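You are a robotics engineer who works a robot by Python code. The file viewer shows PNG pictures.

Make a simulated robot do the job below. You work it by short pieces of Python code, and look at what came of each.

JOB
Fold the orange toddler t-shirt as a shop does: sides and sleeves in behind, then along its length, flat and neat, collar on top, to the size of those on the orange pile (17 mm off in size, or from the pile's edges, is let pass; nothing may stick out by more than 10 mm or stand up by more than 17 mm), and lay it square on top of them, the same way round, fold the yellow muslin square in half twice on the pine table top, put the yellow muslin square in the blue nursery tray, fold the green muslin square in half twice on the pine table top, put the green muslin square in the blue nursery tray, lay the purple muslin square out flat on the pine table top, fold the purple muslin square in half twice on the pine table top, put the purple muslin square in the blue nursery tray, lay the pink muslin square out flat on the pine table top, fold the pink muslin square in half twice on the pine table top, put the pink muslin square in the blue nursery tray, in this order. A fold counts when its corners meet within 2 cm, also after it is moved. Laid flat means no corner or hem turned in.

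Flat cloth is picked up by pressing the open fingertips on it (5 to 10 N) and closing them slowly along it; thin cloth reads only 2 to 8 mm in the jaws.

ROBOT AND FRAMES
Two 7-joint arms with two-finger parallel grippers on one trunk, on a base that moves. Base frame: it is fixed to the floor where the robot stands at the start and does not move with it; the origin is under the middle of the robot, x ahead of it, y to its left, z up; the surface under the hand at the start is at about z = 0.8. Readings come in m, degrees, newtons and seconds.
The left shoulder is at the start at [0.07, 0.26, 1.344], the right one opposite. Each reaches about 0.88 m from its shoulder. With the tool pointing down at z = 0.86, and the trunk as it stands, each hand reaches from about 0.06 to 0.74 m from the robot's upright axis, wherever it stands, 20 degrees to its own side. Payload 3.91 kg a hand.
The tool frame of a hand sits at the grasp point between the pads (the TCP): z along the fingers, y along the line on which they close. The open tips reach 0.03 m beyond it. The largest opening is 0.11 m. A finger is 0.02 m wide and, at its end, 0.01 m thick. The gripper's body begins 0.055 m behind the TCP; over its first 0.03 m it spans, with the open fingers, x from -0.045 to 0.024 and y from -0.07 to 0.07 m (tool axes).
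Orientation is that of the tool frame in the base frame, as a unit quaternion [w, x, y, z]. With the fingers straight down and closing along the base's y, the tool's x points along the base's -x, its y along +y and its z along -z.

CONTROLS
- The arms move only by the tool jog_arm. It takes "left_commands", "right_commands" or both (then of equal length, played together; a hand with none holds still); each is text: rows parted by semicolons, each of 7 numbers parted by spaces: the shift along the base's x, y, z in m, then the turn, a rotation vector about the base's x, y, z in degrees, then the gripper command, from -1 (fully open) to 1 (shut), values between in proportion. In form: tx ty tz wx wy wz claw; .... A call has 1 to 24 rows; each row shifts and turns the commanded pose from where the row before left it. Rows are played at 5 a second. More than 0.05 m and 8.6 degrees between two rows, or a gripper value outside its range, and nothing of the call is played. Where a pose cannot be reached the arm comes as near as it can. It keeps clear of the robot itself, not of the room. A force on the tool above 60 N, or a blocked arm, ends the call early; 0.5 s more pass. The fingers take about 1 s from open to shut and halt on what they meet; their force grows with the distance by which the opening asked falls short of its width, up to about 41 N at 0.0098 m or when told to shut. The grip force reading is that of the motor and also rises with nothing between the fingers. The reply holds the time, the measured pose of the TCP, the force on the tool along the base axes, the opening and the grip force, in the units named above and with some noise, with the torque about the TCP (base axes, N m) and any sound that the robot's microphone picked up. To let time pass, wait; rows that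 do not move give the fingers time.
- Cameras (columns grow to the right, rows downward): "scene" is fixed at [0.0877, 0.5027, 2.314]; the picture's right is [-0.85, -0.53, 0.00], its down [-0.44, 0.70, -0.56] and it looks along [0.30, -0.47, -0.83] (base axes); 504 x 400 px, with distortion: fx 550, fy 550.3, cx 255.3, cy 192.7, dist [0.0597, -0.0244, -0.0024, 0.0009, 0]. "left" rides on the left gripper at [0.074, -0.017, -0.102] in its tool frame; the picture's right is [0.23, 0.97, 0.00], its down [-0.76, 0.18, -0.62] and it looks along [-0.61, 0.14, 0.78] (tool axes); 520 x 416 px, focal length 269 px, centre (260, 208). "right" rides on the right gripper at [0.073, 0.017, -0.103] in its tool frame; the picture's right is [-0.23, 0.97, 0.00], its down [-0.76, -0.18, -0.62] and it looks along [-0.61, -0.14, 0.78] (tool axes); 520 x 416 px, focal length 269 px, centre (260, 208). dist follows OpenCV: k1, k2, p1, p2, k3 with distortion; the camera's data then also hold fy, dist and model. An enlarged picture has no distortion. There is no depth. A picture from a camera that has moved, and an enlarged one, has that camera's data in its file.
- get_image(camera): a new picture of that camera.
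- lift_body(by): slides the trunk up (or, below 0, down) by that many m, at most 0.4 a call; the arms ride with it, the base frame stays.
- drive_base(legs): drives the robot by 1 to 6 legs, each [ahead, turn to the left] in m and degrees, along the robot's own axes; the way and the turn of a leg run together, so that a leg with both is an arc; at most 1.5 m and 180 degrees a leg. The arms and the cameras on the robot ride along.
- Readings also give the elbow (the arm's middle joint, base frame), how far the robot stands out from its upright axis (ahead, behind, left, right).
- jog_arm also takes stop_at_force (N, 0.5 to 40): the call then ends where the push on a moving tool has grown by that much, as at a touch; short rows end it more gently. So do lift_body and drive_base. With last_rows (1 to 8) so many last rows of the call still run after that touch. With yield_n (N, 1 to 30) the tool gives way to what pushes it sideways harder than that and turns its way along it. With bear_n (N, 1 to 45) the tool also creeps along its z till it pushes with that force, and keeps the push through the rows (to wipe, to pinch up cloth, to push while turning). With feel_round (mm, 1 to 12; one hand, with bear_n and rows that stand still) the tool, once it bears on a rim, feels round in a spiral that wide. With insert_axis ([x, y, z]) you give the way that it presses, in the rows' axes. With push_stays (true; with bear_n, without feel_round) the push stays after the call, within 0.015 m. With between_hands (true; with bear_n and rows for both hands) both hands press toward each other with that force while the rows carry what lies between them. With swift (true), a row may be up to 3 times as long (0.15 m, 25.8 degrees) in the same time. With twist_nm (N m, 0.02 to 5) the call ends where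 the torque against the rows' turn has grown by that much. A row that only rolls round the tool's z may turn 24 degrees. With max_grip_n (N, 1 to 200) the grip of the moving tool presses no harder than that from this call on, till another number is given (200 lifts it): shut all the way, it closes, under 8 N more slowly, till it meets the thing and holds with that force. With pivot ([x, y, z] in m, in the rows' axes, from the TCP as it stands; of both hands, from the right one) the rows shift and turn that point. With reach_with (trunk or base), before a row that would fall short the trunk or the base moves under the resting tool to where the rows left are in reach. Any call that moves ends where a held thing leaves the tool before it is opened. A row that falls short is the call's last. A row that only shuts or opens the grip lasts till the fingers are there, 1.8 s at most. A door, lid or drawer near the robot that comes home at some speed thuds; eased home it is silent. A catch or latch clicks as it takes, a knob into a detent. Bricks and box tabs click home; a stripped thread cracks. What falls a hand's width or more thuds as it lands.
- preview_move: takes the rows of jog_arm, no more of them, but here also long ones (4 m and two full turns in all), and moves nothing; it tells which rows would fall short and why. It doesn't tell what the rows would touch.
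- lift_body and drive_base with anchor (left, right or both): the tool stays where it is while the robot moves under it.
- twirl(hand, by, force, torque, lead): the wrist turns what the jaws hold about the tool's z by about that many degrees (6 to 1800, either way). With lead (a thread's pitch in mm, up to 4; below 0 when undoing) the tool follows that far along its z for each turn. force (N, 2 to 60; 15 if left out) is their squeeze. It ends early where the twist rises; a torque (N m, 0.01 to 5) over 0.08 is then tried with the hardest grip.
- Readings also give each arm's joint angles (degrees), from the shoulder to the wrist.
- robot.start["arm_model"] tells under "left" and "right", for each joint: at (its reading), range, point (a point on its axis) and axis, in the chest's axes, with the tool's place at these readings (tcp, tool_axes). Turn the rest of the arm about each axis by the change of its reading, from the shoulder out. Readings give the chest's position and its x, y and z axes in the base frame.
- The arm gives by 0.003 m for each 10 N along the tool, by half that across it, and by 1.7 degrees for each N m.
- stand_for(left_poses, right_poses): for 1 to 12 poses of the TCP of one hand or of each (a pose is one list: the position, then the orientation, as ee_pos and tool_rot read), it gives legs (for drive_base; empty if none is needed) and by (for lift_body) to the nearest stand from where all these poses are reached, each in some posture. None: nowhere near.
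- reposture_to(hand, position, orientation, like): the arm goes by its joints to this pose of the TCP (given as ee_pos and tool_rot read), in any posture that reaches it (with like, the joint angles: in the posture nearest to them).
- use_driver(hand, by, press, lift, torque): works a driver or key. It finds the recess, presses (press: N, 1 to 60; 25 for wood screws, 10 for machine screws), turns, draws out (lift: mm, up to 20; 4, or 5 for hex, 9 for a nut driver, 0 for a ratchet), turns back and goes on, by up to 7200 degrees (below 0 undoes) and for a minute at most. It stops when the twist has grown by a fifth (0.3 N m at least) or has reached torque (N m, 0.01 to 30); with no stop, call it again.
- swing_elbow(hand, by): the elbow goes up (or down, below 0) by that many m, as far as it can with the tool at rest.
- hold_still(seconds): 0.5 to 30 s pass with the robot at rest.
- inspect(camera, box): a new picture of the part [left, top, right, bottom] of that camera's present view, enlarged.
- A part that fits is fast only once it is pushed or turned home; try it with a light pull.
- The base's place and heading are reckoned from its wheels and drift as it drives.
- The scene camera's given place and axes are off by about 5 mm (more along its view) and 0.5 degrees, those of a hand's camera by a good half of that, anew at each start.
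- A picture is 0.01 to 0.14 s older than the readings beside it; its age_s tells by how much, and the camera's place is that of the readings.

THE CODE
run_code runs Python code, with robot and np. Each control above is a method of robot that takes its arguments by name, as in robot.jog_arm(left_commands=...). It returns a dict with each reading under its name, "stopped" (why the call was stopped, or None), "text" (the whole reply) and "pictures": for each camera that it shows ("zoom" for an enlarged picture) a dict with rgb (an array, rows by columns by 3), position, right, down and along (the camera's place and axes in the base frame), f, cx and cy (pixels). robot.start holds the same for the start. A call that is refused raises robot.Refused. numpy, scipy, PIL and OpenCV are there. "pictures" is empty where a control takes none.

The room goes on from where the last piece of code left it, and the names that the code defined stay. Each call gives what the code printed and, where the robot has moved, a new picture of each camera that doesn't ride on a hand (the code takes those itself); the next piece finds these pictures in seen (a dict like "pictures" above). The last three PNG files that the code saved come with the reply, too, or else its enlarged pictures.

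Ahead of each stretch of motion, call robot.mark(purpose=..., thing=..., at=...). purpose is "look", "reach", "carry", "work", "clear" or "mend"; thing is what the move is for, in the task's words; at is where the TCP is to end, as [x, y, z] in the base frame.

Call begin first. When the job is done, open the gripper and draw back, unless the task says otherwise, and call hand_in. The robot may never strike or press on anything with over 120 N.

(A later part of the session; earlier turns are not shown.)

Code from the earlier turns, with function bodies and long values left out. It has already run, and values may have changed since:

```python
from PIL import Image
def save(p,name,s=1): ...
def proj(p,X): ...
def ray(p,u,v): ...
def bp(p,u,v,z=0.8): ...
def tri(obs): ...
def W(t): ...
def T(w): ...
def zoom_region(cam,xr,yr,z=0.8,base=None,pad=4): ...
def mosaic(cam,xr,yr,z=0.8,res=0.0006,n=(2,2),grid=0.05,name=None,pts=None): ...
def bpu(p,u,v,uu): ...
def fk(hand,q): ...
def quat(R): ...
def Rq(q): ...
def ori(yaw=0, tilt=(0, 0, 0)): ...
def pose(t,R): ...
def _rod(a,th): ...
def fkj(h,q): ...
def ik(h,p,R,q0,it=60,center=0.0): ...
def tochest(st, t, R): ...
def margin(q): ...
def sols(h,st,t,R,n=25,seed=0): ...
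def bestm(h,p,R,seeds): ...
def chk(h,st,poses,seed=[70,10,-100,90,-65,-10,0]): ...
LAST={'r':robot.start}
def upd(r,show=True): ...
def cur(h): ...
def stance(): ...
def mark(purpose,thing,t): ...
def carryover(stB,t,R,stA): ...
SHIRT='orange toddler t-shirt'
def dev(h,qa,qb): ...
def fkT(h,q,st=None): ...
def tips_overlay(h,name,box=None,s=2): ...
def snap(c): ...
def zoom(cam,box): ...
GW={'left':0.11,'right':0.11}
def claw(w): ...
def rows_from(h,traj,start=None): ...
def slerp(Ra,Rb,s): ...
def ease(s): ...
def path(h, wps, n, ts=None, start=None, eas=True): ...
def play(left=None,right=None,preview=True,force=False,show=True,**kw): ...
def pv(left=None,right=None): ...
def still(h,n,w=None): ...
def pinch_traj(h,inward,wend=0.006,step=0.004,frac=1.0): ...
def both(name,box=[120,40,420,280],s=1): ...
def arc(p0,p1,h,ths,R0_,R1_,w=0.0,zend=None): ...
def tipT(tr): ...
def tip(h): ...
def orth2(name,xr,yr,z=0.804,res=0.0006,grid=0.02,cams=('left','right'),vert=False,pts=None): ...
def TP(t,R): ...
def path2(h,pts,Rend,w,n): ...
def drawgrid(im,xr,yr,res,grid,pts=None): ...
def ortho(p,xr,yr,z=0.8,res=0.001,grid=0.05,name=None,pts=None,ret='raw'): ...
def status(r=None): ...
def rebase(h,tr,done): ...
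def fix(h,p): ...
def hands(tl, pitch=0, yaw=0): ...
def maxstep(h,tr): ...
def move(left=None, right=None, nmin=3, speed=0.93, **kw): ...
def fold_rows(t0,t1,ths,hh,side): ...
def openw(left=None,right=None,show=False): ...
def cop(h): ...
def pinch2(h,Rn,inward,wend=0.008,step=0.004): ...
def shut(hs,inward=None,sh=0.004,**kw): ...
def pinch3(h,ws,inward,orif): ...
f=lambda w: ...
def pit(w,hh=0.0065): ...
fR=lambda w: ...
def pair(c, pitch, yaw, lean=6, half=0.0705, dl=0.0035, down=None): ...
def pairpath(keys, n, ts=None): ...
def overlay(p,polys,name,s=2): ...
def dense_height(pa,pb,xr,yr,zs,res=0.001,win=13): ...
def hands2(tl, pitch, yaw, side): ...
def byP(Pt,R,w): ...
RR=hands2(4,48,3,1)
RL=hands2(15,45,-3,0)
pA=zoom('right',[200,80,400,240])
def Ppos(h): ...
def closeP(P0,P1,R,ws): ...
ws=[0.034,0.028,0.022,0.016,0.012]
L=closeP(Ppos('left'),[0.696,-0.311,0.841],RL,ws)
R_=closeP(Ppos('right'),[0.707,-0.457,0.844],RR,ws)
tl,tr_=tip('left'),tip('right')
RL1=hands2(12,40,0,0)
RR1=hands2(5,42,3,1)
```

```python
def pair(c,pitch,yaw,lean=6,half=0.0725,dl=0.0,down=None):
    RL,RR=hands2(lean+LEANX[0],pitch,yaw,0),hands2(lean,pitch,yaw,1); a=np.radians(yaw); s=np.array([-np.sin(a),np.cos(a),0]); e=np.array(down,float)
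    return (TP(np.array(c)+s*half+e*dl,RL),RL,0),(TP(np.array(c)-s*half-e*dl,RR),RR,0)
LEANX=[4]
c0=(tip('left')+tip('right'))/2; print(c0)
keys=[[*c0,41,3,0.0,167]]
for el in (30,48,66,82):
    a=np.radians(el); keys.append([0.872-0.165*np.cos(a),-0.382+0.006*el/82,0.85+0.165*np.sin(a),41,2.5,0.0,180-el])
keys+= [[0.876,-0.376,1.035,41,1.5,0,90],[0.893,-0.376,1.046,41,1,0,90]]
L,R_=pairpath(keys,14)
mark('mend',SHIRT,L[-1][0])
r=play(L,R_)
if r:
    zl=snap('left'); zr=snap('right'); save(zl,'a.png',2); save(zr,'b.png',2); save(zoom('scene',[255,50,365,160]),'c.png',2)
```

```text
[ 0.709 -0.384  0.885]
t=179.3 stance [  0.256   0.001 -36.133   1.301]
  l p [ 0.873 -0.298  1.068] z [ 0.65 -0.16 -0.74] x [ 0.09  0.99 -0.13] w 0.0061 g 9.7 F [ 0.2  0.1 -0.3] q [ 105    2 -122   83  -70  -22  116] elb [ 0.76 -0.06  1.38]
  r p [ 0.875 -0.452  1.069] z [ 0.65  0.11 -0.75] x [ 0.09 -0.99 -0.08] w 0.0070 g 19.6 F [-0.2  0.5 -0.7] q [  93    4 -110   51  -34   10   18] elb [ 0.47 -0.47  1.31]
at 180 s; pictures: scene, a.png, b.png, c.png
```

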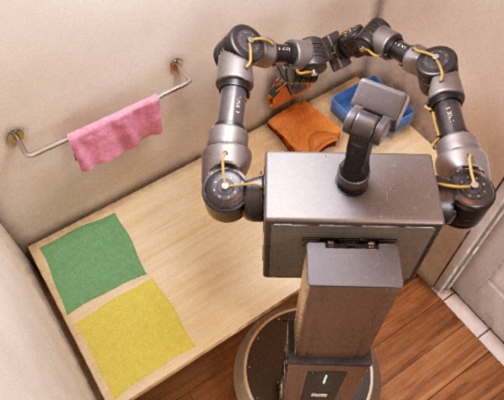

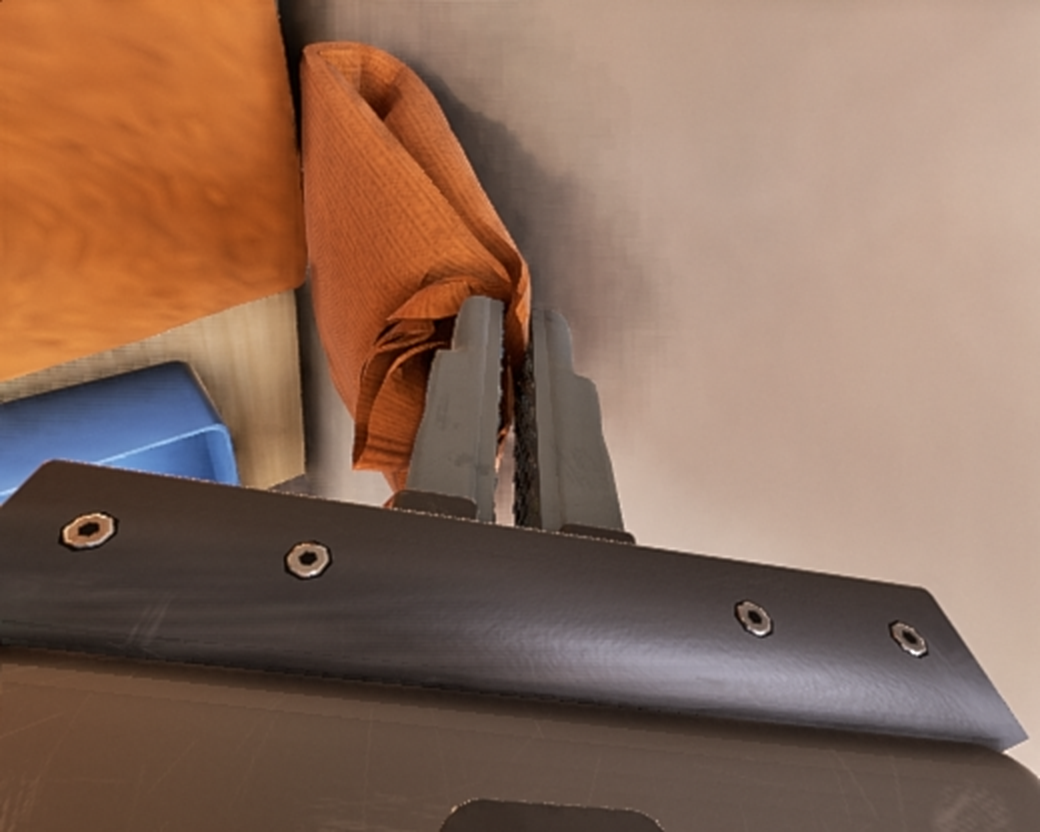

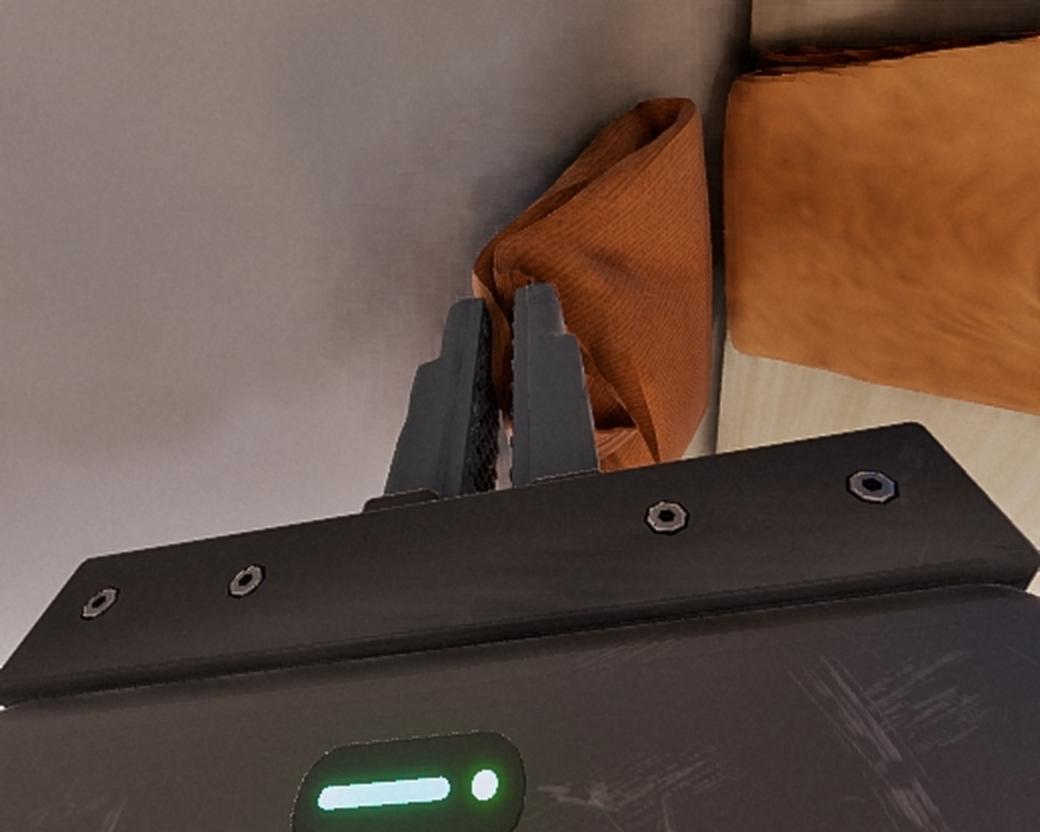

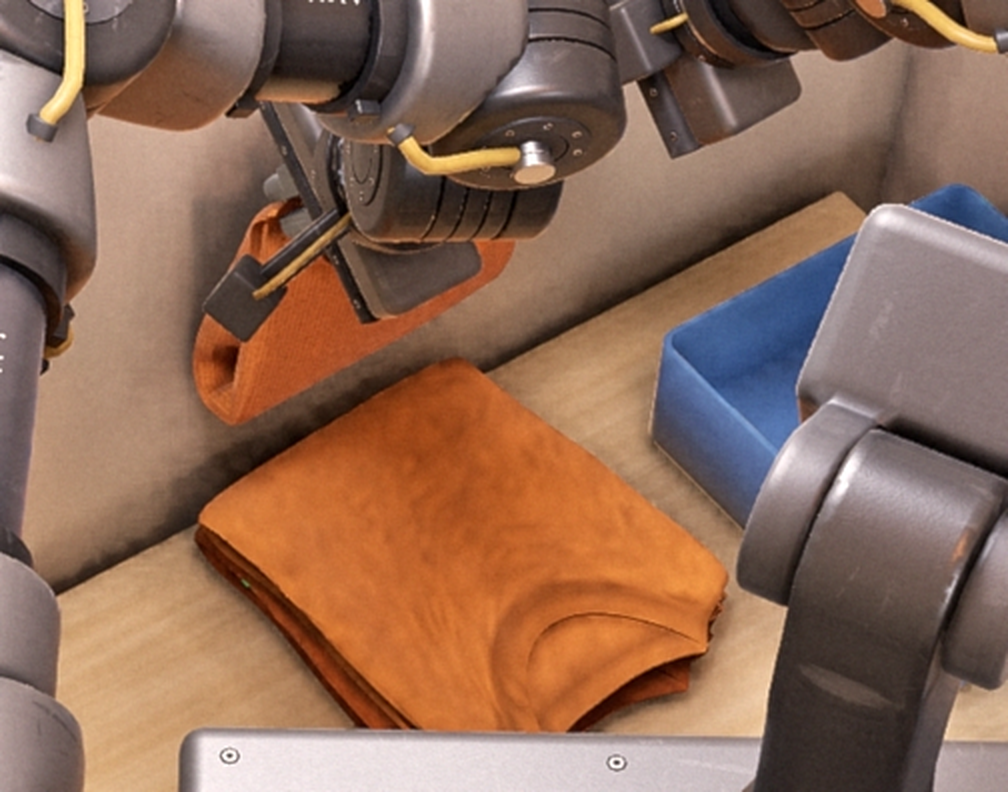

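```python
ps=zoom('scene',[255,50,365,160])
for nm,a,b in [('bottom L',(302,55),(706,415)),('bottom R',(310,280),(695,103)),('pile far R',(302,288),(733,80))]:
    X,e=tri([(zl,a[0]/2,a[1]/2),(zr,b[0]/2,b[1]/2)]); print(nm,T(X).round(4),e)
X,e=tri([(zl,305/2,50/2),(ps,232/2,425/2)]); print('bottom L (scene)',T(X).round(4),e)
print('pile far L',T(bp(zr,733/2,348/2,0.837)))
for nm,a,b in [('collar R',(768,657),(708,653)),('shoulder R',(783,610),(728,585)),('far L',(258,525),(200,518)),('far R',(525,377),(458,360))]:
    print(nm,T(bp(ps,a[0]/2,a[1]/2,0.834)).round(3),T(bp(ps,b[0]/2,b[1]/2,0.834)).round(3))
orth2('a.png',(0.64,0.96),(-0.52,-0.22),z=0.835,res=0.0006,cams=('left','right'))
mosaic('scene',(0.64,0.96),(-0.52,-0.22),z=0.835,res=0.0004,n=(1,1),grid=0.02,name='b.png');
```

```text
bottom L [ 0.899 -0.282  0.909] [0.0015, 0.0015]
bottom R [ 0.933 -0.434  0.843] [0.0088, 0.0088]
pile far R [ 0.924 -0.441  0.837] [0.0025, 0.0025]
bottom L (scene) [ 0.901 -0.28   0.906] [0.0024, 0.0024]
pile far L [ 0.916 -0.275  0.837]
collar R [ 0.69  -0.444  0.834] [ 0.708 -0.421  0.834]
shoulder R [ 0.708 -0.468  0.834] [ 0.735 -0.456  0.834]
far L [ 0.894 -0.29   0.834] [ 0.914 -0.269  0.834]
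far R [ 0.899 -0.458  0.834] [ 0.927 -0.437  0.834]
at 181 s; pictures: a.png, b.png
```

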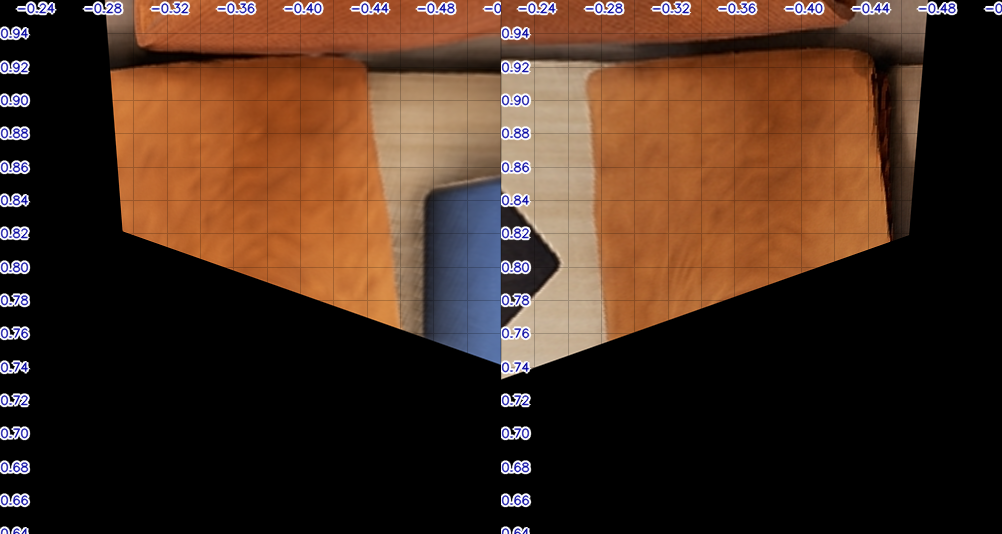

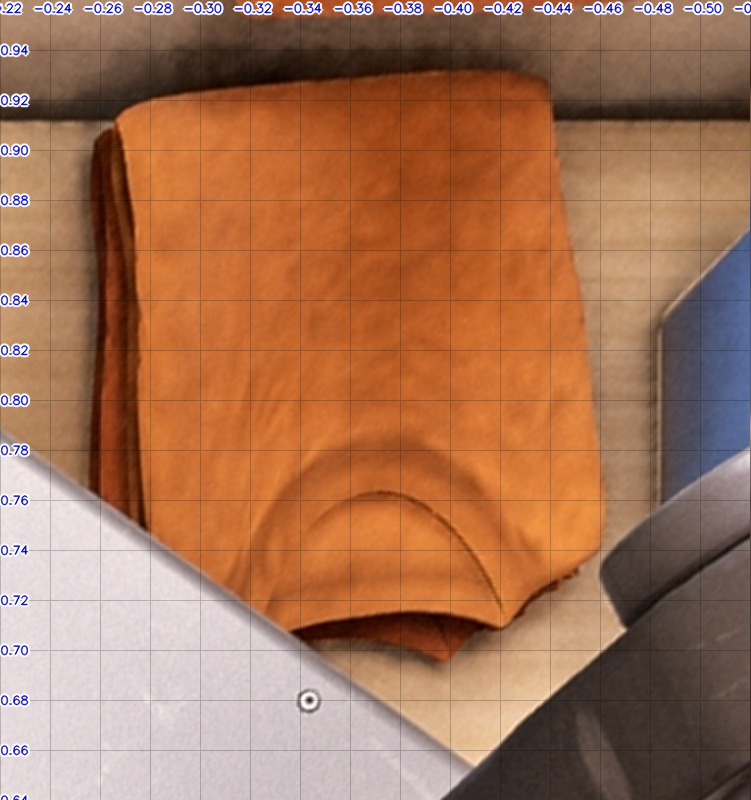

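```python
import inspect as _ins
print(status())
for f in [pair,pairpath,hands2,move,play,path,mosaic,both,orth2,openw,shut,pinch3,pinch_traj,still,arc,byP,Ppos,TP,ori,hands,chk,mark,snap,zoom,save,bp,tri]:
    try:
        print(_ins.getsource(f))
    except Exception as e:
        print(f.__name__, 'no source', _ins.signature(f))
```

```text
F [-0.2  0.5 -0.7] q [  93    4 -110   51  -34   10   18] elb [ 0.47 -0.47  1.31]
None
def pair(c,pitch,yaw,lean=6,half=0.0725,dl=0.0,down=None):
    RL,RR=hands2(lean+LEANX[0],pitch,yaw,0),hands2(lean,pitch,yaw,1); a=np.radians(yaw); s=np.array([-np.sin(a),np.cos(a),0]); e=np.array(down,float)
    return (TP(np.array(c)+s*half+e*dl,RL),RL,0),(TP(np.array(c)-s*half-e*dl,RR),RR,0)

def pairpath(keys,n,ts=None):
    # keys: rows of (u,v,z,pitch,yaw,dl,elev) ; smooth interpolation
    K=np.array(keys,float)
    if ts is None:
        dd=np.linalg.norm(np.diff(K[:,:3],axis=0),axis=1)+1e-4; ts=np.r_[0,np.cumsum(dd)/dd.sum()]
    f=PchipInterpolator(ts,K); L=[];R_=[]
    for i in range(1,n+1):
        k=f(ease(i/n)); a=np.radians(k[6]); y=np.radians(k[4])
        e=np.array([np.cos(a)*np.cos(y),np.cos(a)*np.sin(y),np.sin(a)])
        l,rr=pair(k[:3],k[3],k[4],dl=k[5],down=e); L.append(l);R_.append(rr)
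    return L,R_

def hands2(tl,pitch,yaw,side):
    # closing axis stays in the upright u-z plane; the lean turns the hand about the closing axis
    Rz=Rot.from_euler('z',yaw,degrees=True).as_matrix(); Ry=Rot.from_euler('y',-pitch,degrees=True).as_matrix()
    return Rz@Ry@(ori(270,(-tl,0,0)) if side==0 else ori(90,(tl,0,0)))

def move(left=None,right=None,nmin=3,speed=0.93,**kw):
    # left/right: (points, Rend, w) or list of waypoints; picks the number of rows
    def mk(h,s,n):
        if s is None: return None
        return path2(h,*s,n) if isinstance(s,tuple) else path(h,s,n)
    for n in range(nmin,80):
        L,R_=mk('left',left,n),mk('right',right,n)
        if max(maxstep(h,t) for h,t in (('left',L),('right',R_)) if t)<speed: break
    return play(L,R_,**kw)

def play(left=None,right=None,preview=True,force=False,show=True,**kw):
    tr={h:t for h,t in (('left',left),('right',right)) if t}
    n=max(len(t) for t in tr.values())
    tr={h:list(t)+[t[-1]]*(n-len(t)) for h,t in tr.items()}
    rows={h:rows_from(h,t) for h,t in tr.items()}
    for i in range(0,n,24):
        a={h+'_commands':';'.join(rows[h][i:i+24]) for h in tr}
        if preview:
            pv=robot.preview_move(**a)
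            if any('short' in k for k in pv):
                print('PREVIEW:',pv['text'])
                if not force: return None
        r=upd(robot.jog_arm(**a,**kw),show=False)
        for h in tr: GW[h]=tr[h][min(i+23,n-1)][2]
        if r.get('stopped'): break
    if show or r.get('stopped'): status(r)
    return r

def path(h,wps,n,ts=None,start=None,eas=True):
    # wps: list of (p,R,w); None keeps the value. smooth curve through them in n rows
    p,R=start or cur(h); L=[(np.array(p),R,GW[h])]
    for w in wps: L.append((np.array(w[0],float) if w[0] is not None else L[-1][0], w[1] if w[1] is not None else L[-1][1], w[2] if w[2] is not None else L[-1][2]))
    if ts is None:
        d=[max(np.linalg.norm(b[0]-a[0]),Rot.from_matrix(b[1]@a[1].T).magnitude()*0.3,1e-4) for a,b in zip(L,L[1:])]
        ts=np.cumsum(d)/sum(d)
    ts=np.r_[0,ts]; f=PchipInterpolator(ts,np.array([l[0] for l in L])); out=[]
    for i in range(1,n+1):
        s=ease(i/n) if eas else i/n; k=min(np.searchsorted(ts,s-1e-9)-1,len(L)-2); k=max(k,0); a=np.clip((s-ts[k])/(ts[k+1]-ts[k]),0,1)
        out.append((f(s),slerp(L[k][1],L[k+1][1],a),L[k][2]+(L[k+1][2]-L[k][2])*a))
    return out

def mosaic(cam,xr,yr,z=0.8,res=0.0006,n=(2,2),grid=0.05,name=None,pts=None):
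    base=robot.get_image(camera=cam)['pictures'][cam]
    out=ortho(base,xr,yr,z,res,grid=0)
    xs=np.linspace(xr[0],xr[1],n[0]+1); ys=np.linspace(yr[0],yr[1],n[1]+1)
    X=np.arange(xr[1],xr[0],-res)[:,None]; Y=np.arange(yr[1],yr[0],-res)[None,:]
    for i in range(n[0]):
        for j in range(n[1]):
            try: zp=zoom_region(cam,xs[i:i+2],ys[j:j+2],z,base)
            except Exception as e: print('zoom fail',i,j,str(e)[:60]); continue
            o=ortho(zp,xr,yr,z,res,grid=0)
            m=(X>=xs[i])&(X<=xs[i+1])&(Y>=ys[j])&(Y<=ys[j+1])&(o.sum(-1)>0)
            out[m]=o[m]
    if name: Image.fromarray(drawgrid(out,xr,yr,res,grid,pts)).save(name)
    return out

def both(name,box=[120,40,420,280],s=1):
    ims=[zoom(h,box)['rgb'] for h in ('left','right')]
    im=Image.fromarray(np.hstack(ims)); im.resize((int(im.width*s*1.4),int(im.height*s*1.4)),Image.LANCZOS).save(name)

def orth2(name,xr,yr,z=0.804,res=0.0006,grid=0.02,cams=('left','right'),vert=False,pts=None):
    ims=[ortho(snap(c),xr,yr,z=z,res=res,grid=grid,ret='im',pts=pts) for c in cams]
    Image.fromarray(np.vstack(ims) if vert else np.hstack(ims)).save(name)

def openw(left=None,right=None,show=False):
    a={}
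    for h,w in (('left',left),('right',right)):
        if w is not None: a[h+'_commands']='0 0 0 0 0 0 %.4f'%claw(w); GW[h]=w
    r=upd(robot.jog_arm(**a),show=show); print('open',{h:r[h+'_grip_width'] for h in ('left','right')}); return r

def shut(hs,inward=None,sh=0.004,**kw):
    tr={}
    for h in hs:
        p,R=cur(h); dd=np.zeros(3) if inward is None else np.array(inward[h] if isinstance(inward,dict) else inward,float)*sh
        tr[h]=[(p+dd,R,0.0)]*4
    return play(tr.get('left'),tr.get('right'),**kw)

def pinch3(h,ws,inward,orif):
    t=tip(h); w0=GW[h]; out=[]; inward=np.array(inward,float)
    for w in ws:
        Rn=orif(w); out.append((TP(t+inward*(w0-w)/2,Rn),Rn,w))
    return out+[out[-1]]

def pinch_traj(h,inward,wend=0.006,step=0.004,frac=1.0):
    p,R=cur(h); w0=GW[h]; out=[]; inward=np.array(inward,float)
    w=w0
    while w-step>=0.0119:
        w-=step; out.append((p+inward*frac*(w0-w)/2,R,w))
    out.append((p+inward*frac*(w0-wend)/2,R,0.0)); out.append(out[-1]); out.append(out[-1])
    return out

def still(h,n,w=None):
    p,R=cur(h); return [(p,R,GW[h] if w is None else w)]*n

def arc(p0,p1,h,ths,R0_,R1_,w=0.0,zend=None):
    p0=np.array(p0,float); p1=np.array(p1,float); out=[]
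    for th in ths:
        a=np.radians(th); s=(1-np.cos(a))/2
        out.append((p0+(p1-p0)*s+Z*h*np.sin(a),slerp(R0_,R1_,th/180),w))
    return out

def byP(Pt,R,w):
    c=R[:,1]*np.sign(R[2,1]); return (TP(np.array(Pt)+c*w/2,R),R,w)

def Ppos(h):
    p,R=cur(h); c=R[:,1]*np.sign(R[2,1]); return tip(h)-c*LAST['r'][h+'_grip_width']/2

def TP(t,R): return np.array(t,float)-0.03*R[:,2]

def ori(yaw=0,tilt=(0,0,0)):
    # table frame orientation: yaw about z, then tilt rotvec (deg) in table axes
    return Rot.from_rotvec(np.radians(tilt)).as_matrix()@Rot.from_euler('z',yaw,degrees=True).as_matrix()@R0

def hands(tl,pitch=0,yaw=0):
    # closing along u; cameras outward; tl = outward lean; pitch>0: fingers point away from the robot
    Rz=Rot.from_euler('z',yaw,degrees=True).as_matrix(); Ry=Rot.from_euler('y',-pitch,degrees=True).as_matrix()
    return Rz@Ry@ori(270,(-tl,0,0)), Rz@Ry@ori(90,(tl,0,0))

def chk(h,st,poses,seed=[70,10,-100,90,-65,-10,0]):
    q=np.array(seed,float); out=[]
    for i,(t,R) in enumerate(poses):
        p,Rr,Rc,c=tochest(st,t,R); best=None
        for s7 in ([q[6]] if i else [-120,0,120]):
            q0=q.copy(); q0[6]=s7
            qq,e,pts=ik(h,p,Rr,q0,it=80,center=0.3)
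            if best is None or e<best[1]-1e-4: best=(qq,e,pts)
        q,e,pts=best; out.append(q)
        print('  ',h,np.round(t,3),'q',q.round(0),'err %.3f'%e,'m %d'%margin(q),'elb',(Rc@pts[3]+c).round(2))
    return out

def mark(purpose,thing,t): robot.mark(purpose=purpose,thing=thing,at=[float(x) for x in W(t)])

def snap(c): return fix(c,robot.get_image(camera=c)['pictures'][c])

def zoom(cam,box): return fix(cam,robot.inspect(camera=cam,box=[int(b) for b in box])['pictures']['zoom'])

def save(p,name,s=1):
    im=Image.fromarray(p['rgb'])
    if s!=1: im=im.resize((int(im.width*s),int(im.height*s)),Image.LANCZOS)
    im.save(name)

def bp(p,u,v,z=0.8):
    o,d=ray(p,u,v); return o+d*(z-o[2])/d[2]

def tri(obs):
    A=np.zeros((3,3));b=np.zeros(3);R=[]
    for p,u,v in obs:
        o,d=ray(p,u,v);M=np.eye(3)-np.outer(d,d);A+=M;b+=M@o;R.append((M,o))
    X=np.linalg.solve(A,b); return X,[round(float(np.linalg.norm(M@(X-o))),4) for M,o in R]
at 181 s; pictures: none, as the robot has not moved
```

```python
print(tip('left'),tip('right'),stance())
pl,pr,ps=snap('left'),snap('right'),snap('scene')
Image.fromarray(np.hstack([pl['rgb'],pr['rgb']])).resize((1560,624),Image.LANCZOS).save('a.png')
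save(ps,'s.png',2)
```

```text
[ 0.892 -0.303  1.046] [ 0.894 -0.448  1.046] (np.float64(0.2561002696196991), np.float64(0.0008377951524150537), np.float64(-36.132886376136376), np.float64(1.3008))
at 181 s; pictures: a.png, s.png
```

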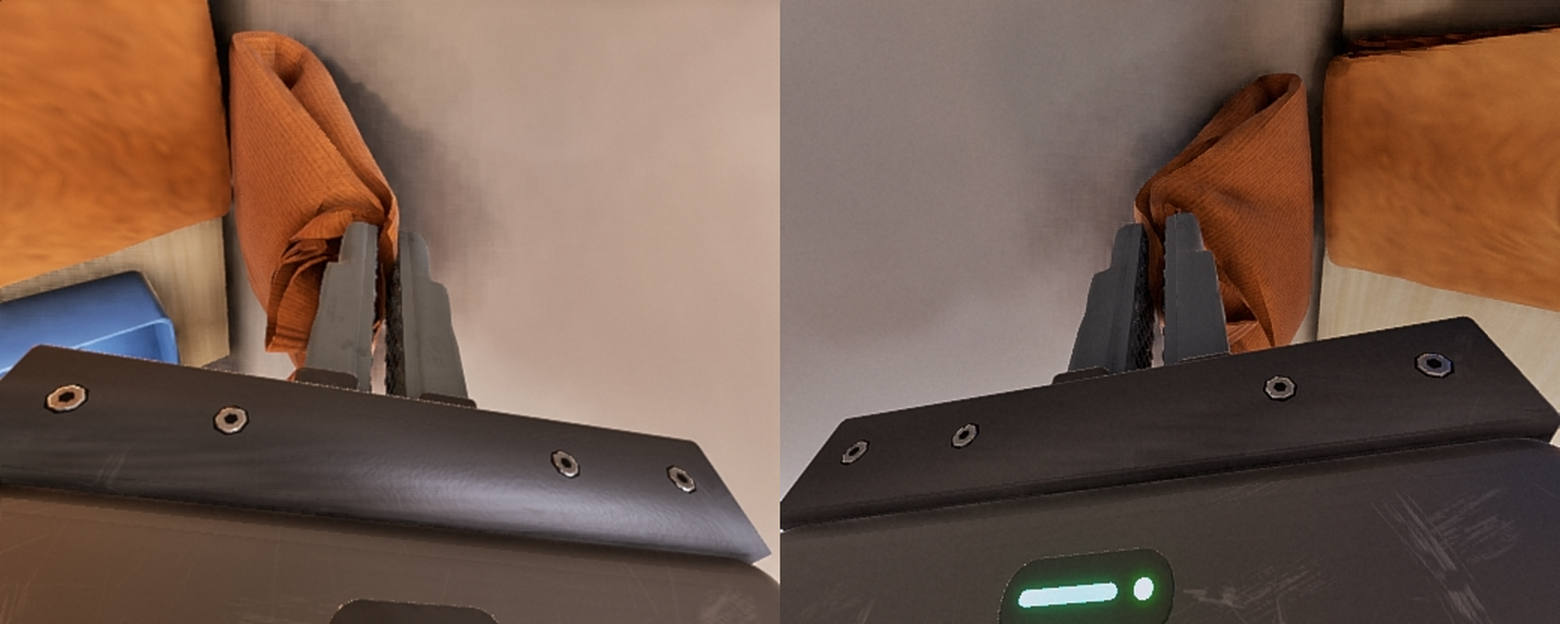

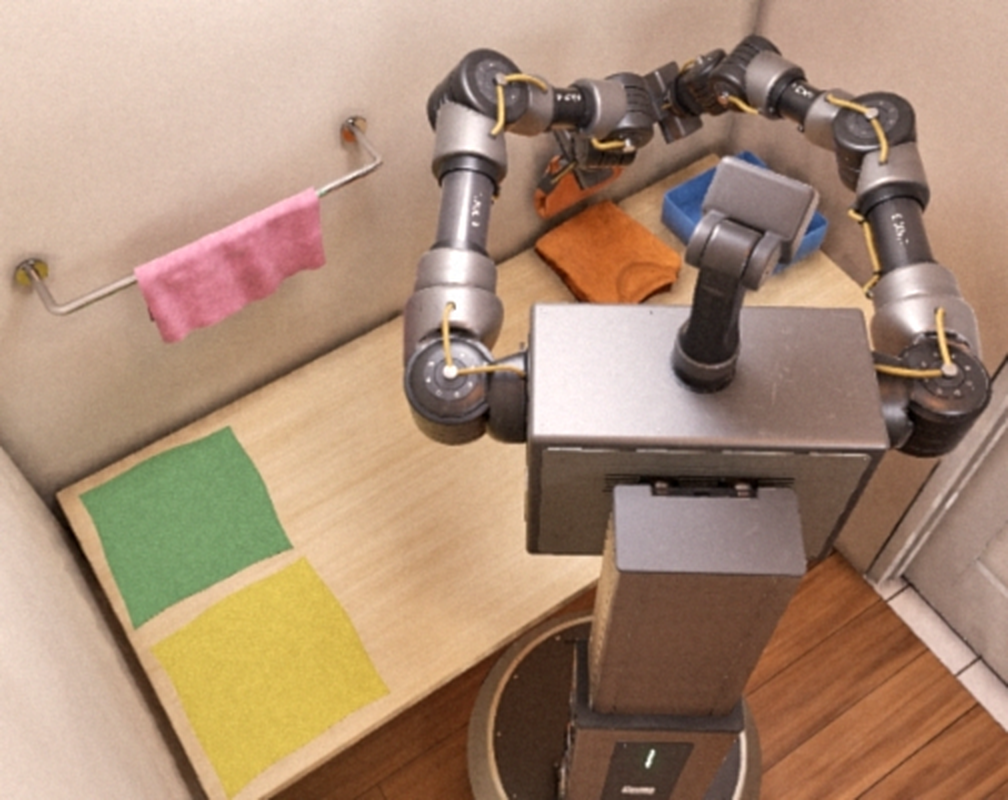

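```python
zl=zoom('left',[100,0,380,260]); zr=zoom('right',[140,20,420,280])
Image.fromarray(np.hstack([zl['rgb'],zr['rgb']])).resize((int((zl['rgb'].shape[1]+zr['rgb'].shape[1])*1.6),int(zl['rgb'].shape[0]*1.6)),Image.LANCZOS).save('a.png')
zs=zoom('scene',[255,60,355,160]); save(zs,'s.png',2.2); print(zl['rgb'].shape,zs['rgb'].shape)
mosaic('scene',(0.66,0.97),(-0.52,-0.22),z=0.84,res=0.0004,n=(1,1),grid=0.02,name='m.png')
```

```text
(416, 520, 3) (396, 504, 3)
at 181 s; pictures: a.png, s.png, m.png
```

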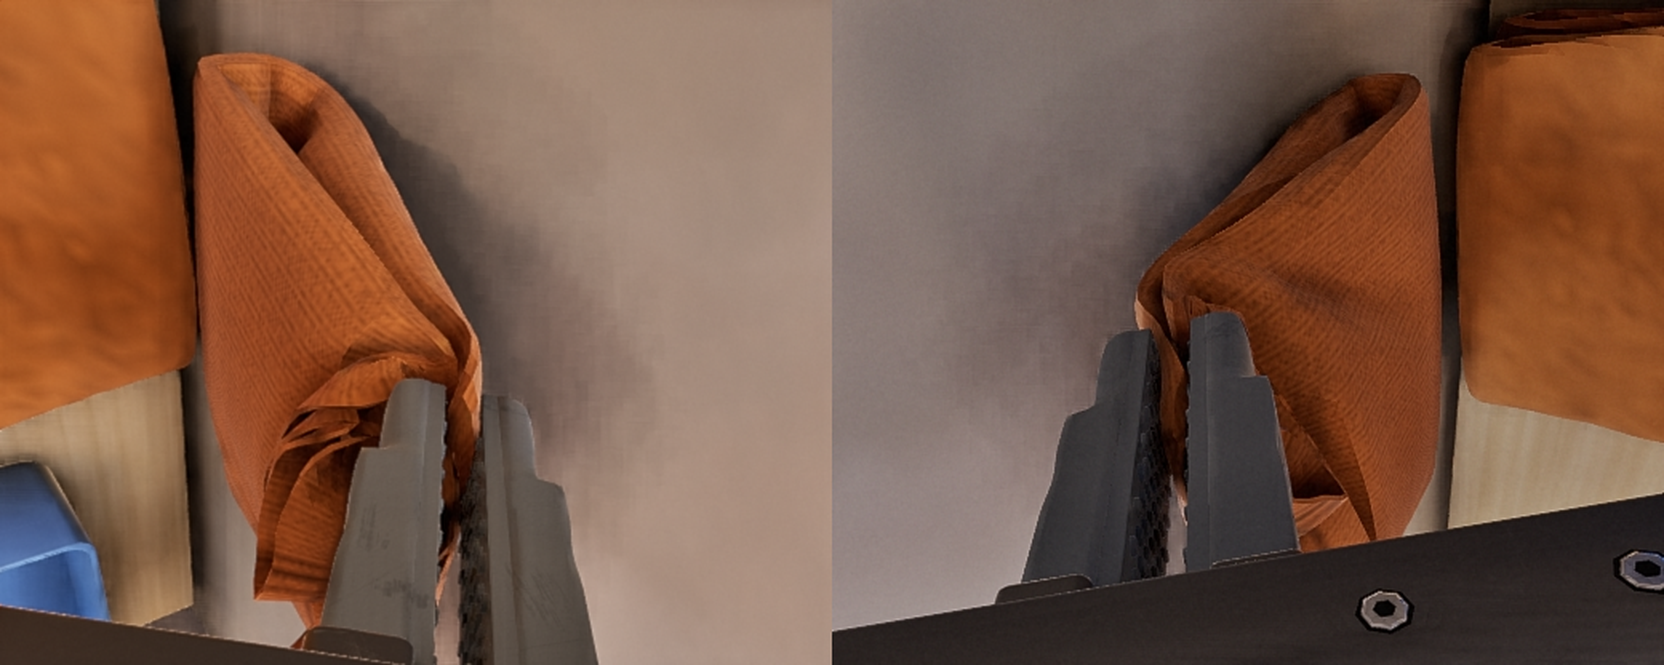

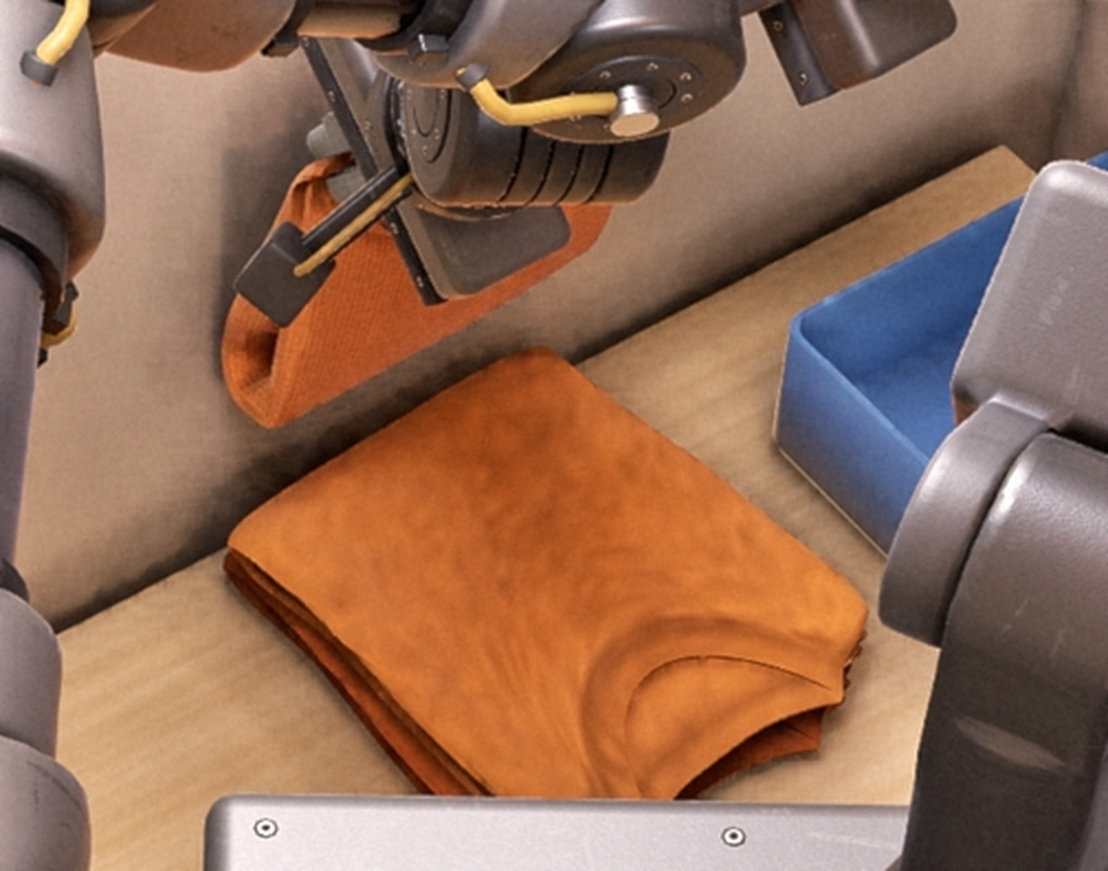

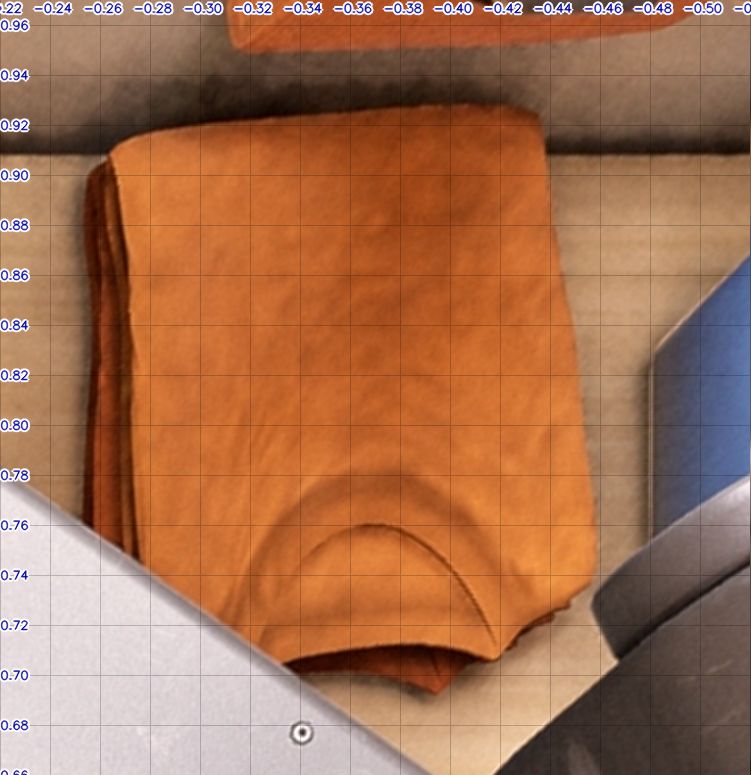

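```python
keys=[(0.893,-0.376,1.046,41,1,0,0),(0.903,-0.368,0.995,41,3.5,0,0),(0.896,-0.367,0.977,41,3.5,0,0),(0.848,-0.367,0.965,41,3.5,0,0),(0.804,-0.367,0.938,41,3.5,0,0),(0.772,-0.367,0.893,40,3.5,0,0)]
L,R_=pairpath(keys,18)
print(maxstep('left',L),maxstep('right',R_))
mark('carry',SHIRT,(0.772,-0.367,0.893))
r=play(L,R_)
print(tip('left'),tip('right'))
pl,pr=snap('left'),snap('right')
Image.fromarray(np.hstack([pl['rgb'],pr['rgb']])).resize((1560,624),Image.LANCZOS).save('a.png')
orth2('o.png',(0.66,0.97),(-0.52,-0.22),z=0.845,res=0.0004,grid=0.02)
zs=zoom('scene',[255,70,355,170]); save(zs,'s.png',2)
```

```text
0.3779608426089937 0.3779608426089937
t=184.5 stance [  0.256   0.001 -36.133   1.301]
  l p [ 0.747 -0.29   0.916] z [ 0.65 -0.14 -0.75] x [ 0.05  0.99 -0.14] w 0.0061 g 10.3 F [0.4 0.2 0. ] q [  88  -11 -127   84  -77  -33  139] elb [ 0.7  -0.13  1.27]
  r p [ 0.758 -0.444  0.915] z [ 0.63  0.14 -0.76] x [ 0.13 -0.99 -0.08] w 0.0070 g 19.3 F [ 0.  -0.1 -0.5] q [  81   19 -114   76  -22   -7   13] elb [ 0.39 -0.54  1.23]
[ 0.767 -0.295  0.894] [ 0.777 -0.44   0.892]
at 186 s; pictures: scene, a.png, o.png, s.png
```

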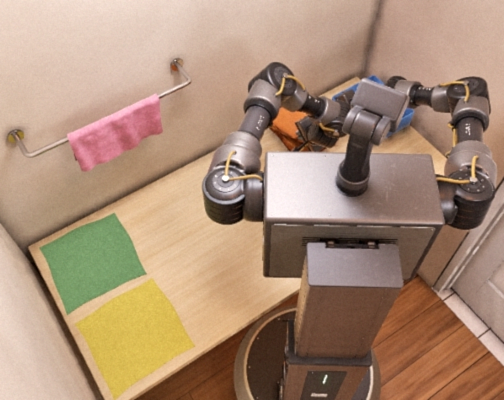

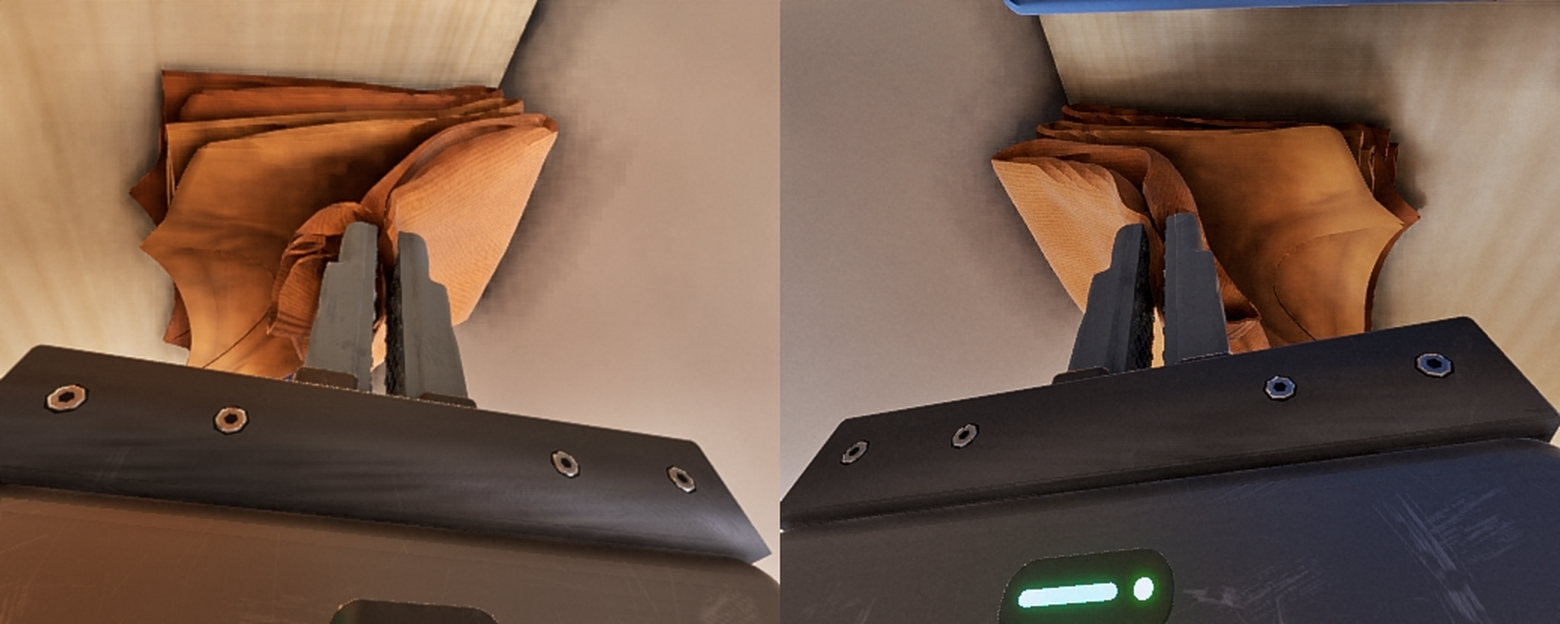

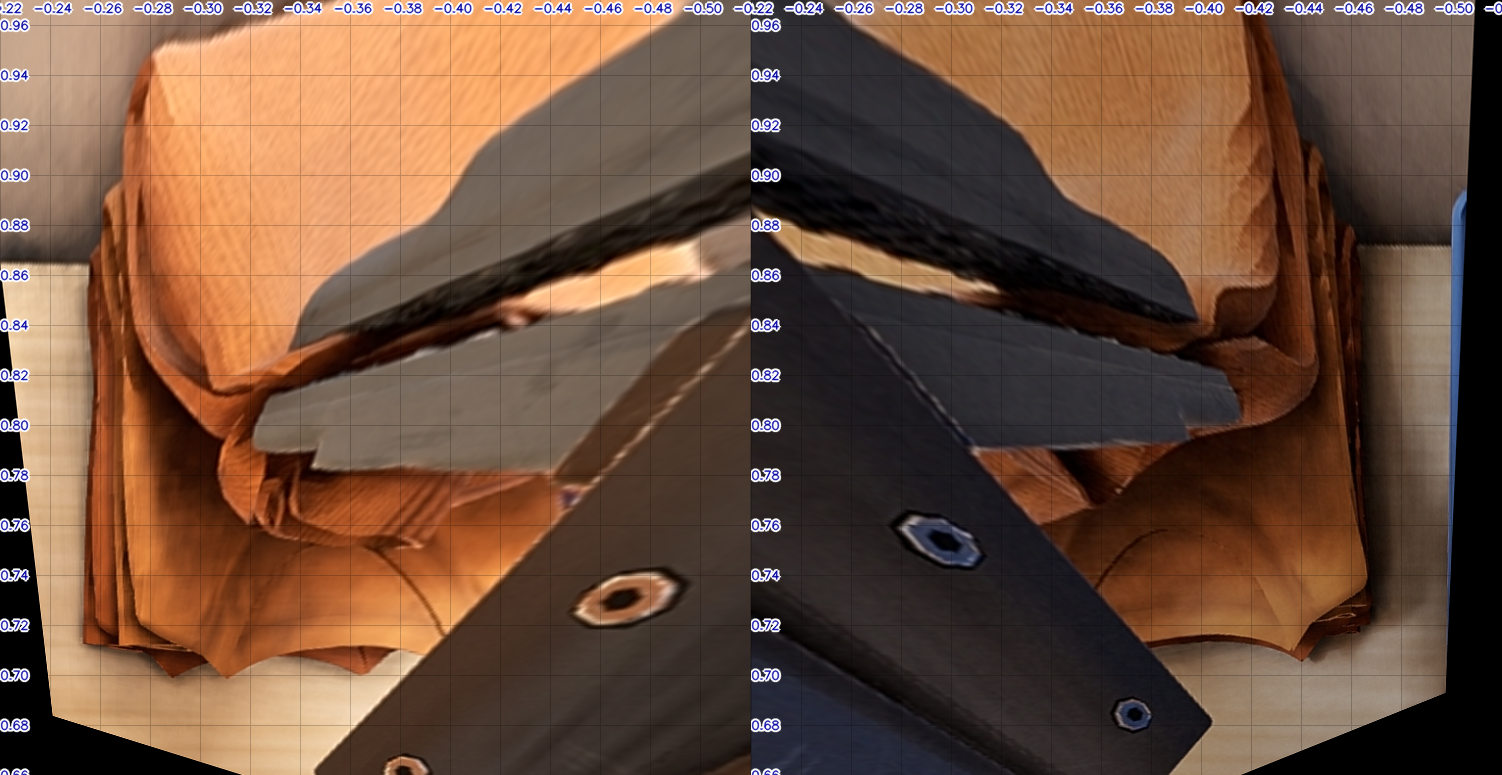

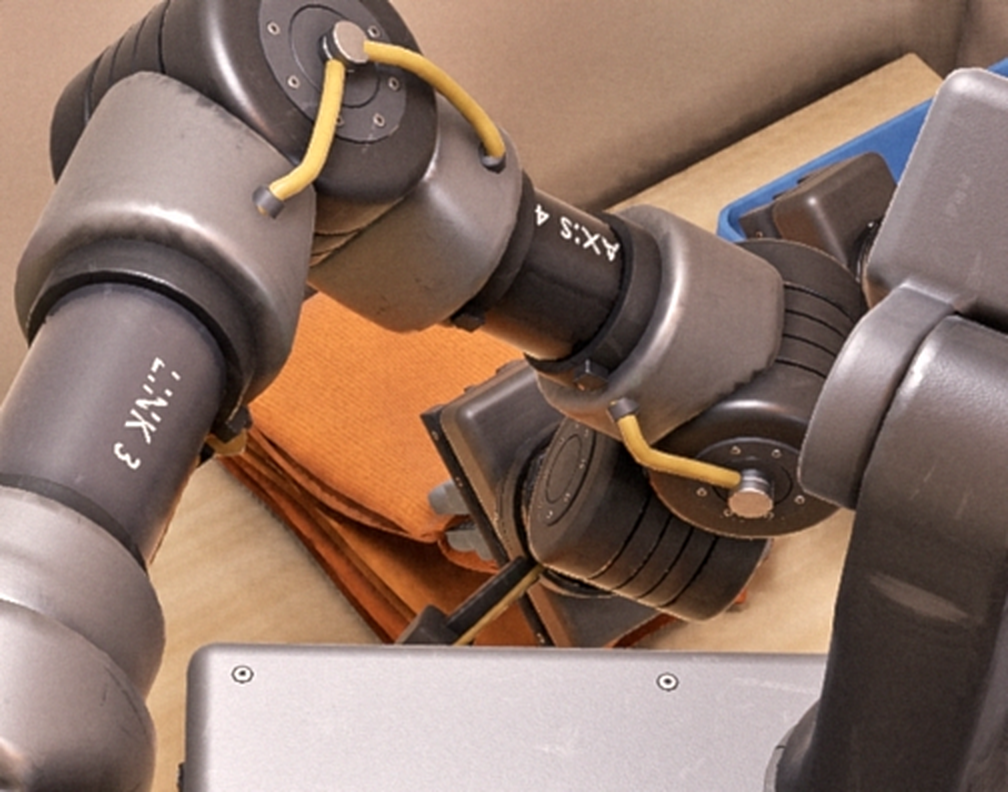

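```python
X,e=tri([(pl,467/1.5,322/1.5),(pr,212/1.5,158/1.5)]); print('far right',T(X),e)
for z in (0.83,0.84,0.85,0.86,0.87):
    print(z,'L pk',T(bp(pl,557/1.5,129/1.5,z)),'pile',T(bp(pl,522/1.5,103/1.5,z)),'| R pk',T(bp(pr,212/1.5,158/1.5,z)),'pile',T(bp(pr,256/1.5,131/1.5,z)))
zl=zoom('left',[220,30,400,174]); zr=zoom('right',[120,40,300,184])
Image.fromarray(np.hstack([zl['rgb'],zr['rgb']])).resize((1664,665),Image.LANCZOS).save('a.png')
```

```text
far right [ 0.927 -0.438  0.871] [0.0009, 0.0009]
0.83 L pk [ 0.981 -0.29   0.83 ] pile [ 0.919 -0.271  0.83 ] | R pk [ 1.02  -0.402  0.83 ] pile [ 0.937 -0.434  0.83 ]
0.84 L pk [ 0.96  -0.284  0.84 ] pile [ 0.902 -0.266  0.84 ] | R pk [ 0.997 -0.411  0.84 ] pile [ 0.92  -0.441  0.84 ]
0.85 L pk [ 0.938 -0.278  0.85 ] pile [ 0.884 -0.261  0.85 ] | R pk [ 0.974 -0.42   0.85 ] pile [ 0.903 -0.447  0.85 ]
0.86 L pk [ 0.916 -0.271  0.86 ] pile [ 0.867 -0.256  0.86 ] | R pk [ 0.951 -0.428  0.86 ] pile [ 0.886 -0.454  0.86 ]
0.87 L pk [ 0.895 -0.265  0.87 ] pile [ 0.85  -0.251  0.87 ] | R pk [ 0.928 -0.437  0.87 ] pile [ 0.869 -0.461  0.87 ]
at 187 s; pictures: a.png
```

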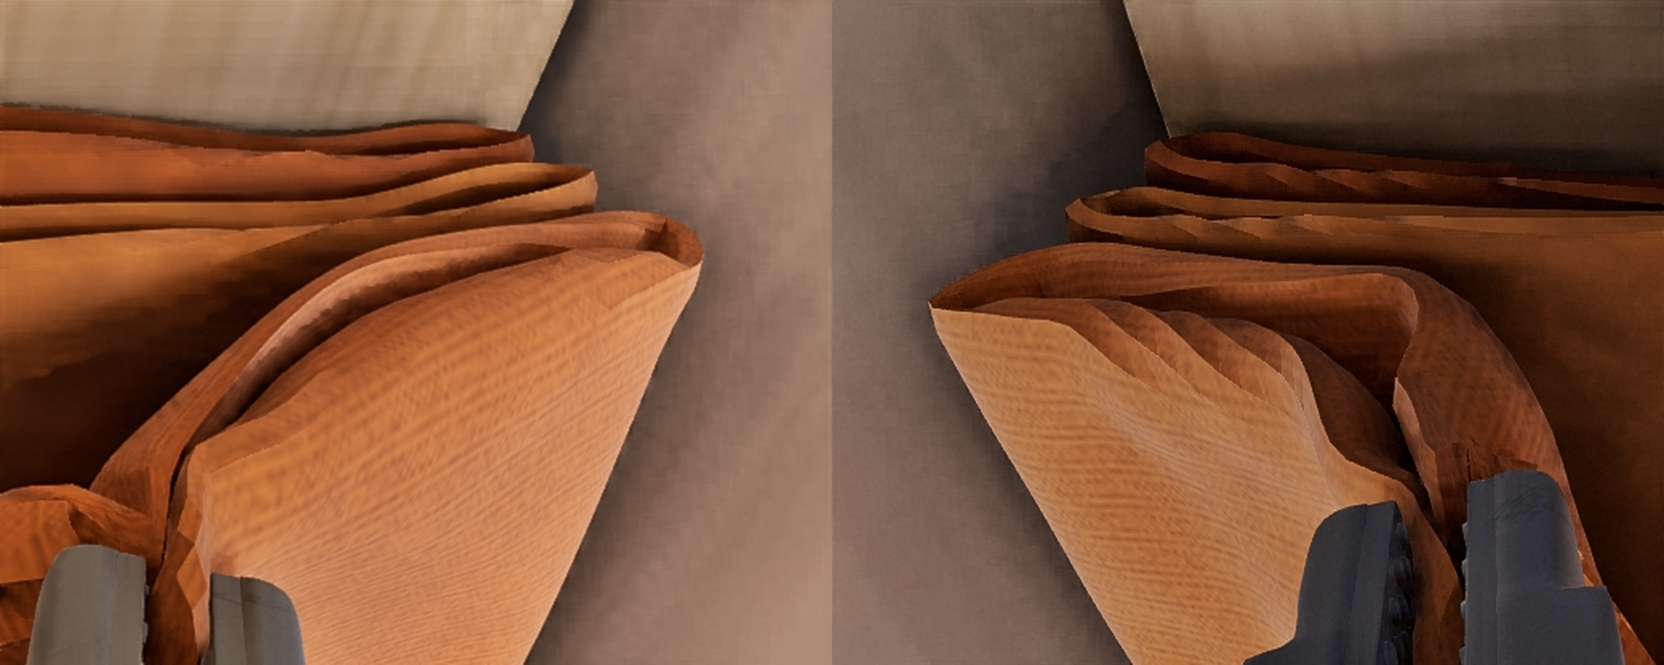

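```python
keys=[(0.772,-0.367,0.893,40,3.5,0,0),(0.761,-0.367,0.876,39,3,0,0),(0.754,-0.367,0.860,38,2.5,0,0)]
L,R_=pairpath(keys,6)
mark('carry',SHIRT,(0.754,-0.367,0.860))
r=play(L,R_)
print(tip('left'),tip('right'))
pl,pr=snap('left'),snap('right')
Image.fromarray(np.hstack([pl['rgb'],pr['rgb']])).resize((1560,624),Image.LANCZOS).save('a.png')
both('b.png',[130,40,410,264])
```

```text
t=188.7 stance [  0.256   0.001 -36.125   1.3  ]
  l p [ 0.733 -0.29   0.883] z [ 0.61 -0.15 -0.78] x [ 0.06  0.99 -0.14] w 0.0061 g 9.9 F [0.6 0.4 0.9] q [  84  -12 -128   82  -74  -34  137] elb [ 0.7  -0.12  1.24]
  r p [ 0.739 -0.443  0.885] z [ 0.61  0.14 -0.78] x [ 0.11 -0.99 -0.08] w 0.0070 g 19.8 F [ 0.2 -0.  -0.3] q [  79   20 -116   76  -20   -8   13] elb [ 0.39 -0.54  1.22]
[ 0.751 -0.294  0.86 ] [ 0.757 -0.439  0.861]
at 190 s; pictures: scene, a.png, b.png
```

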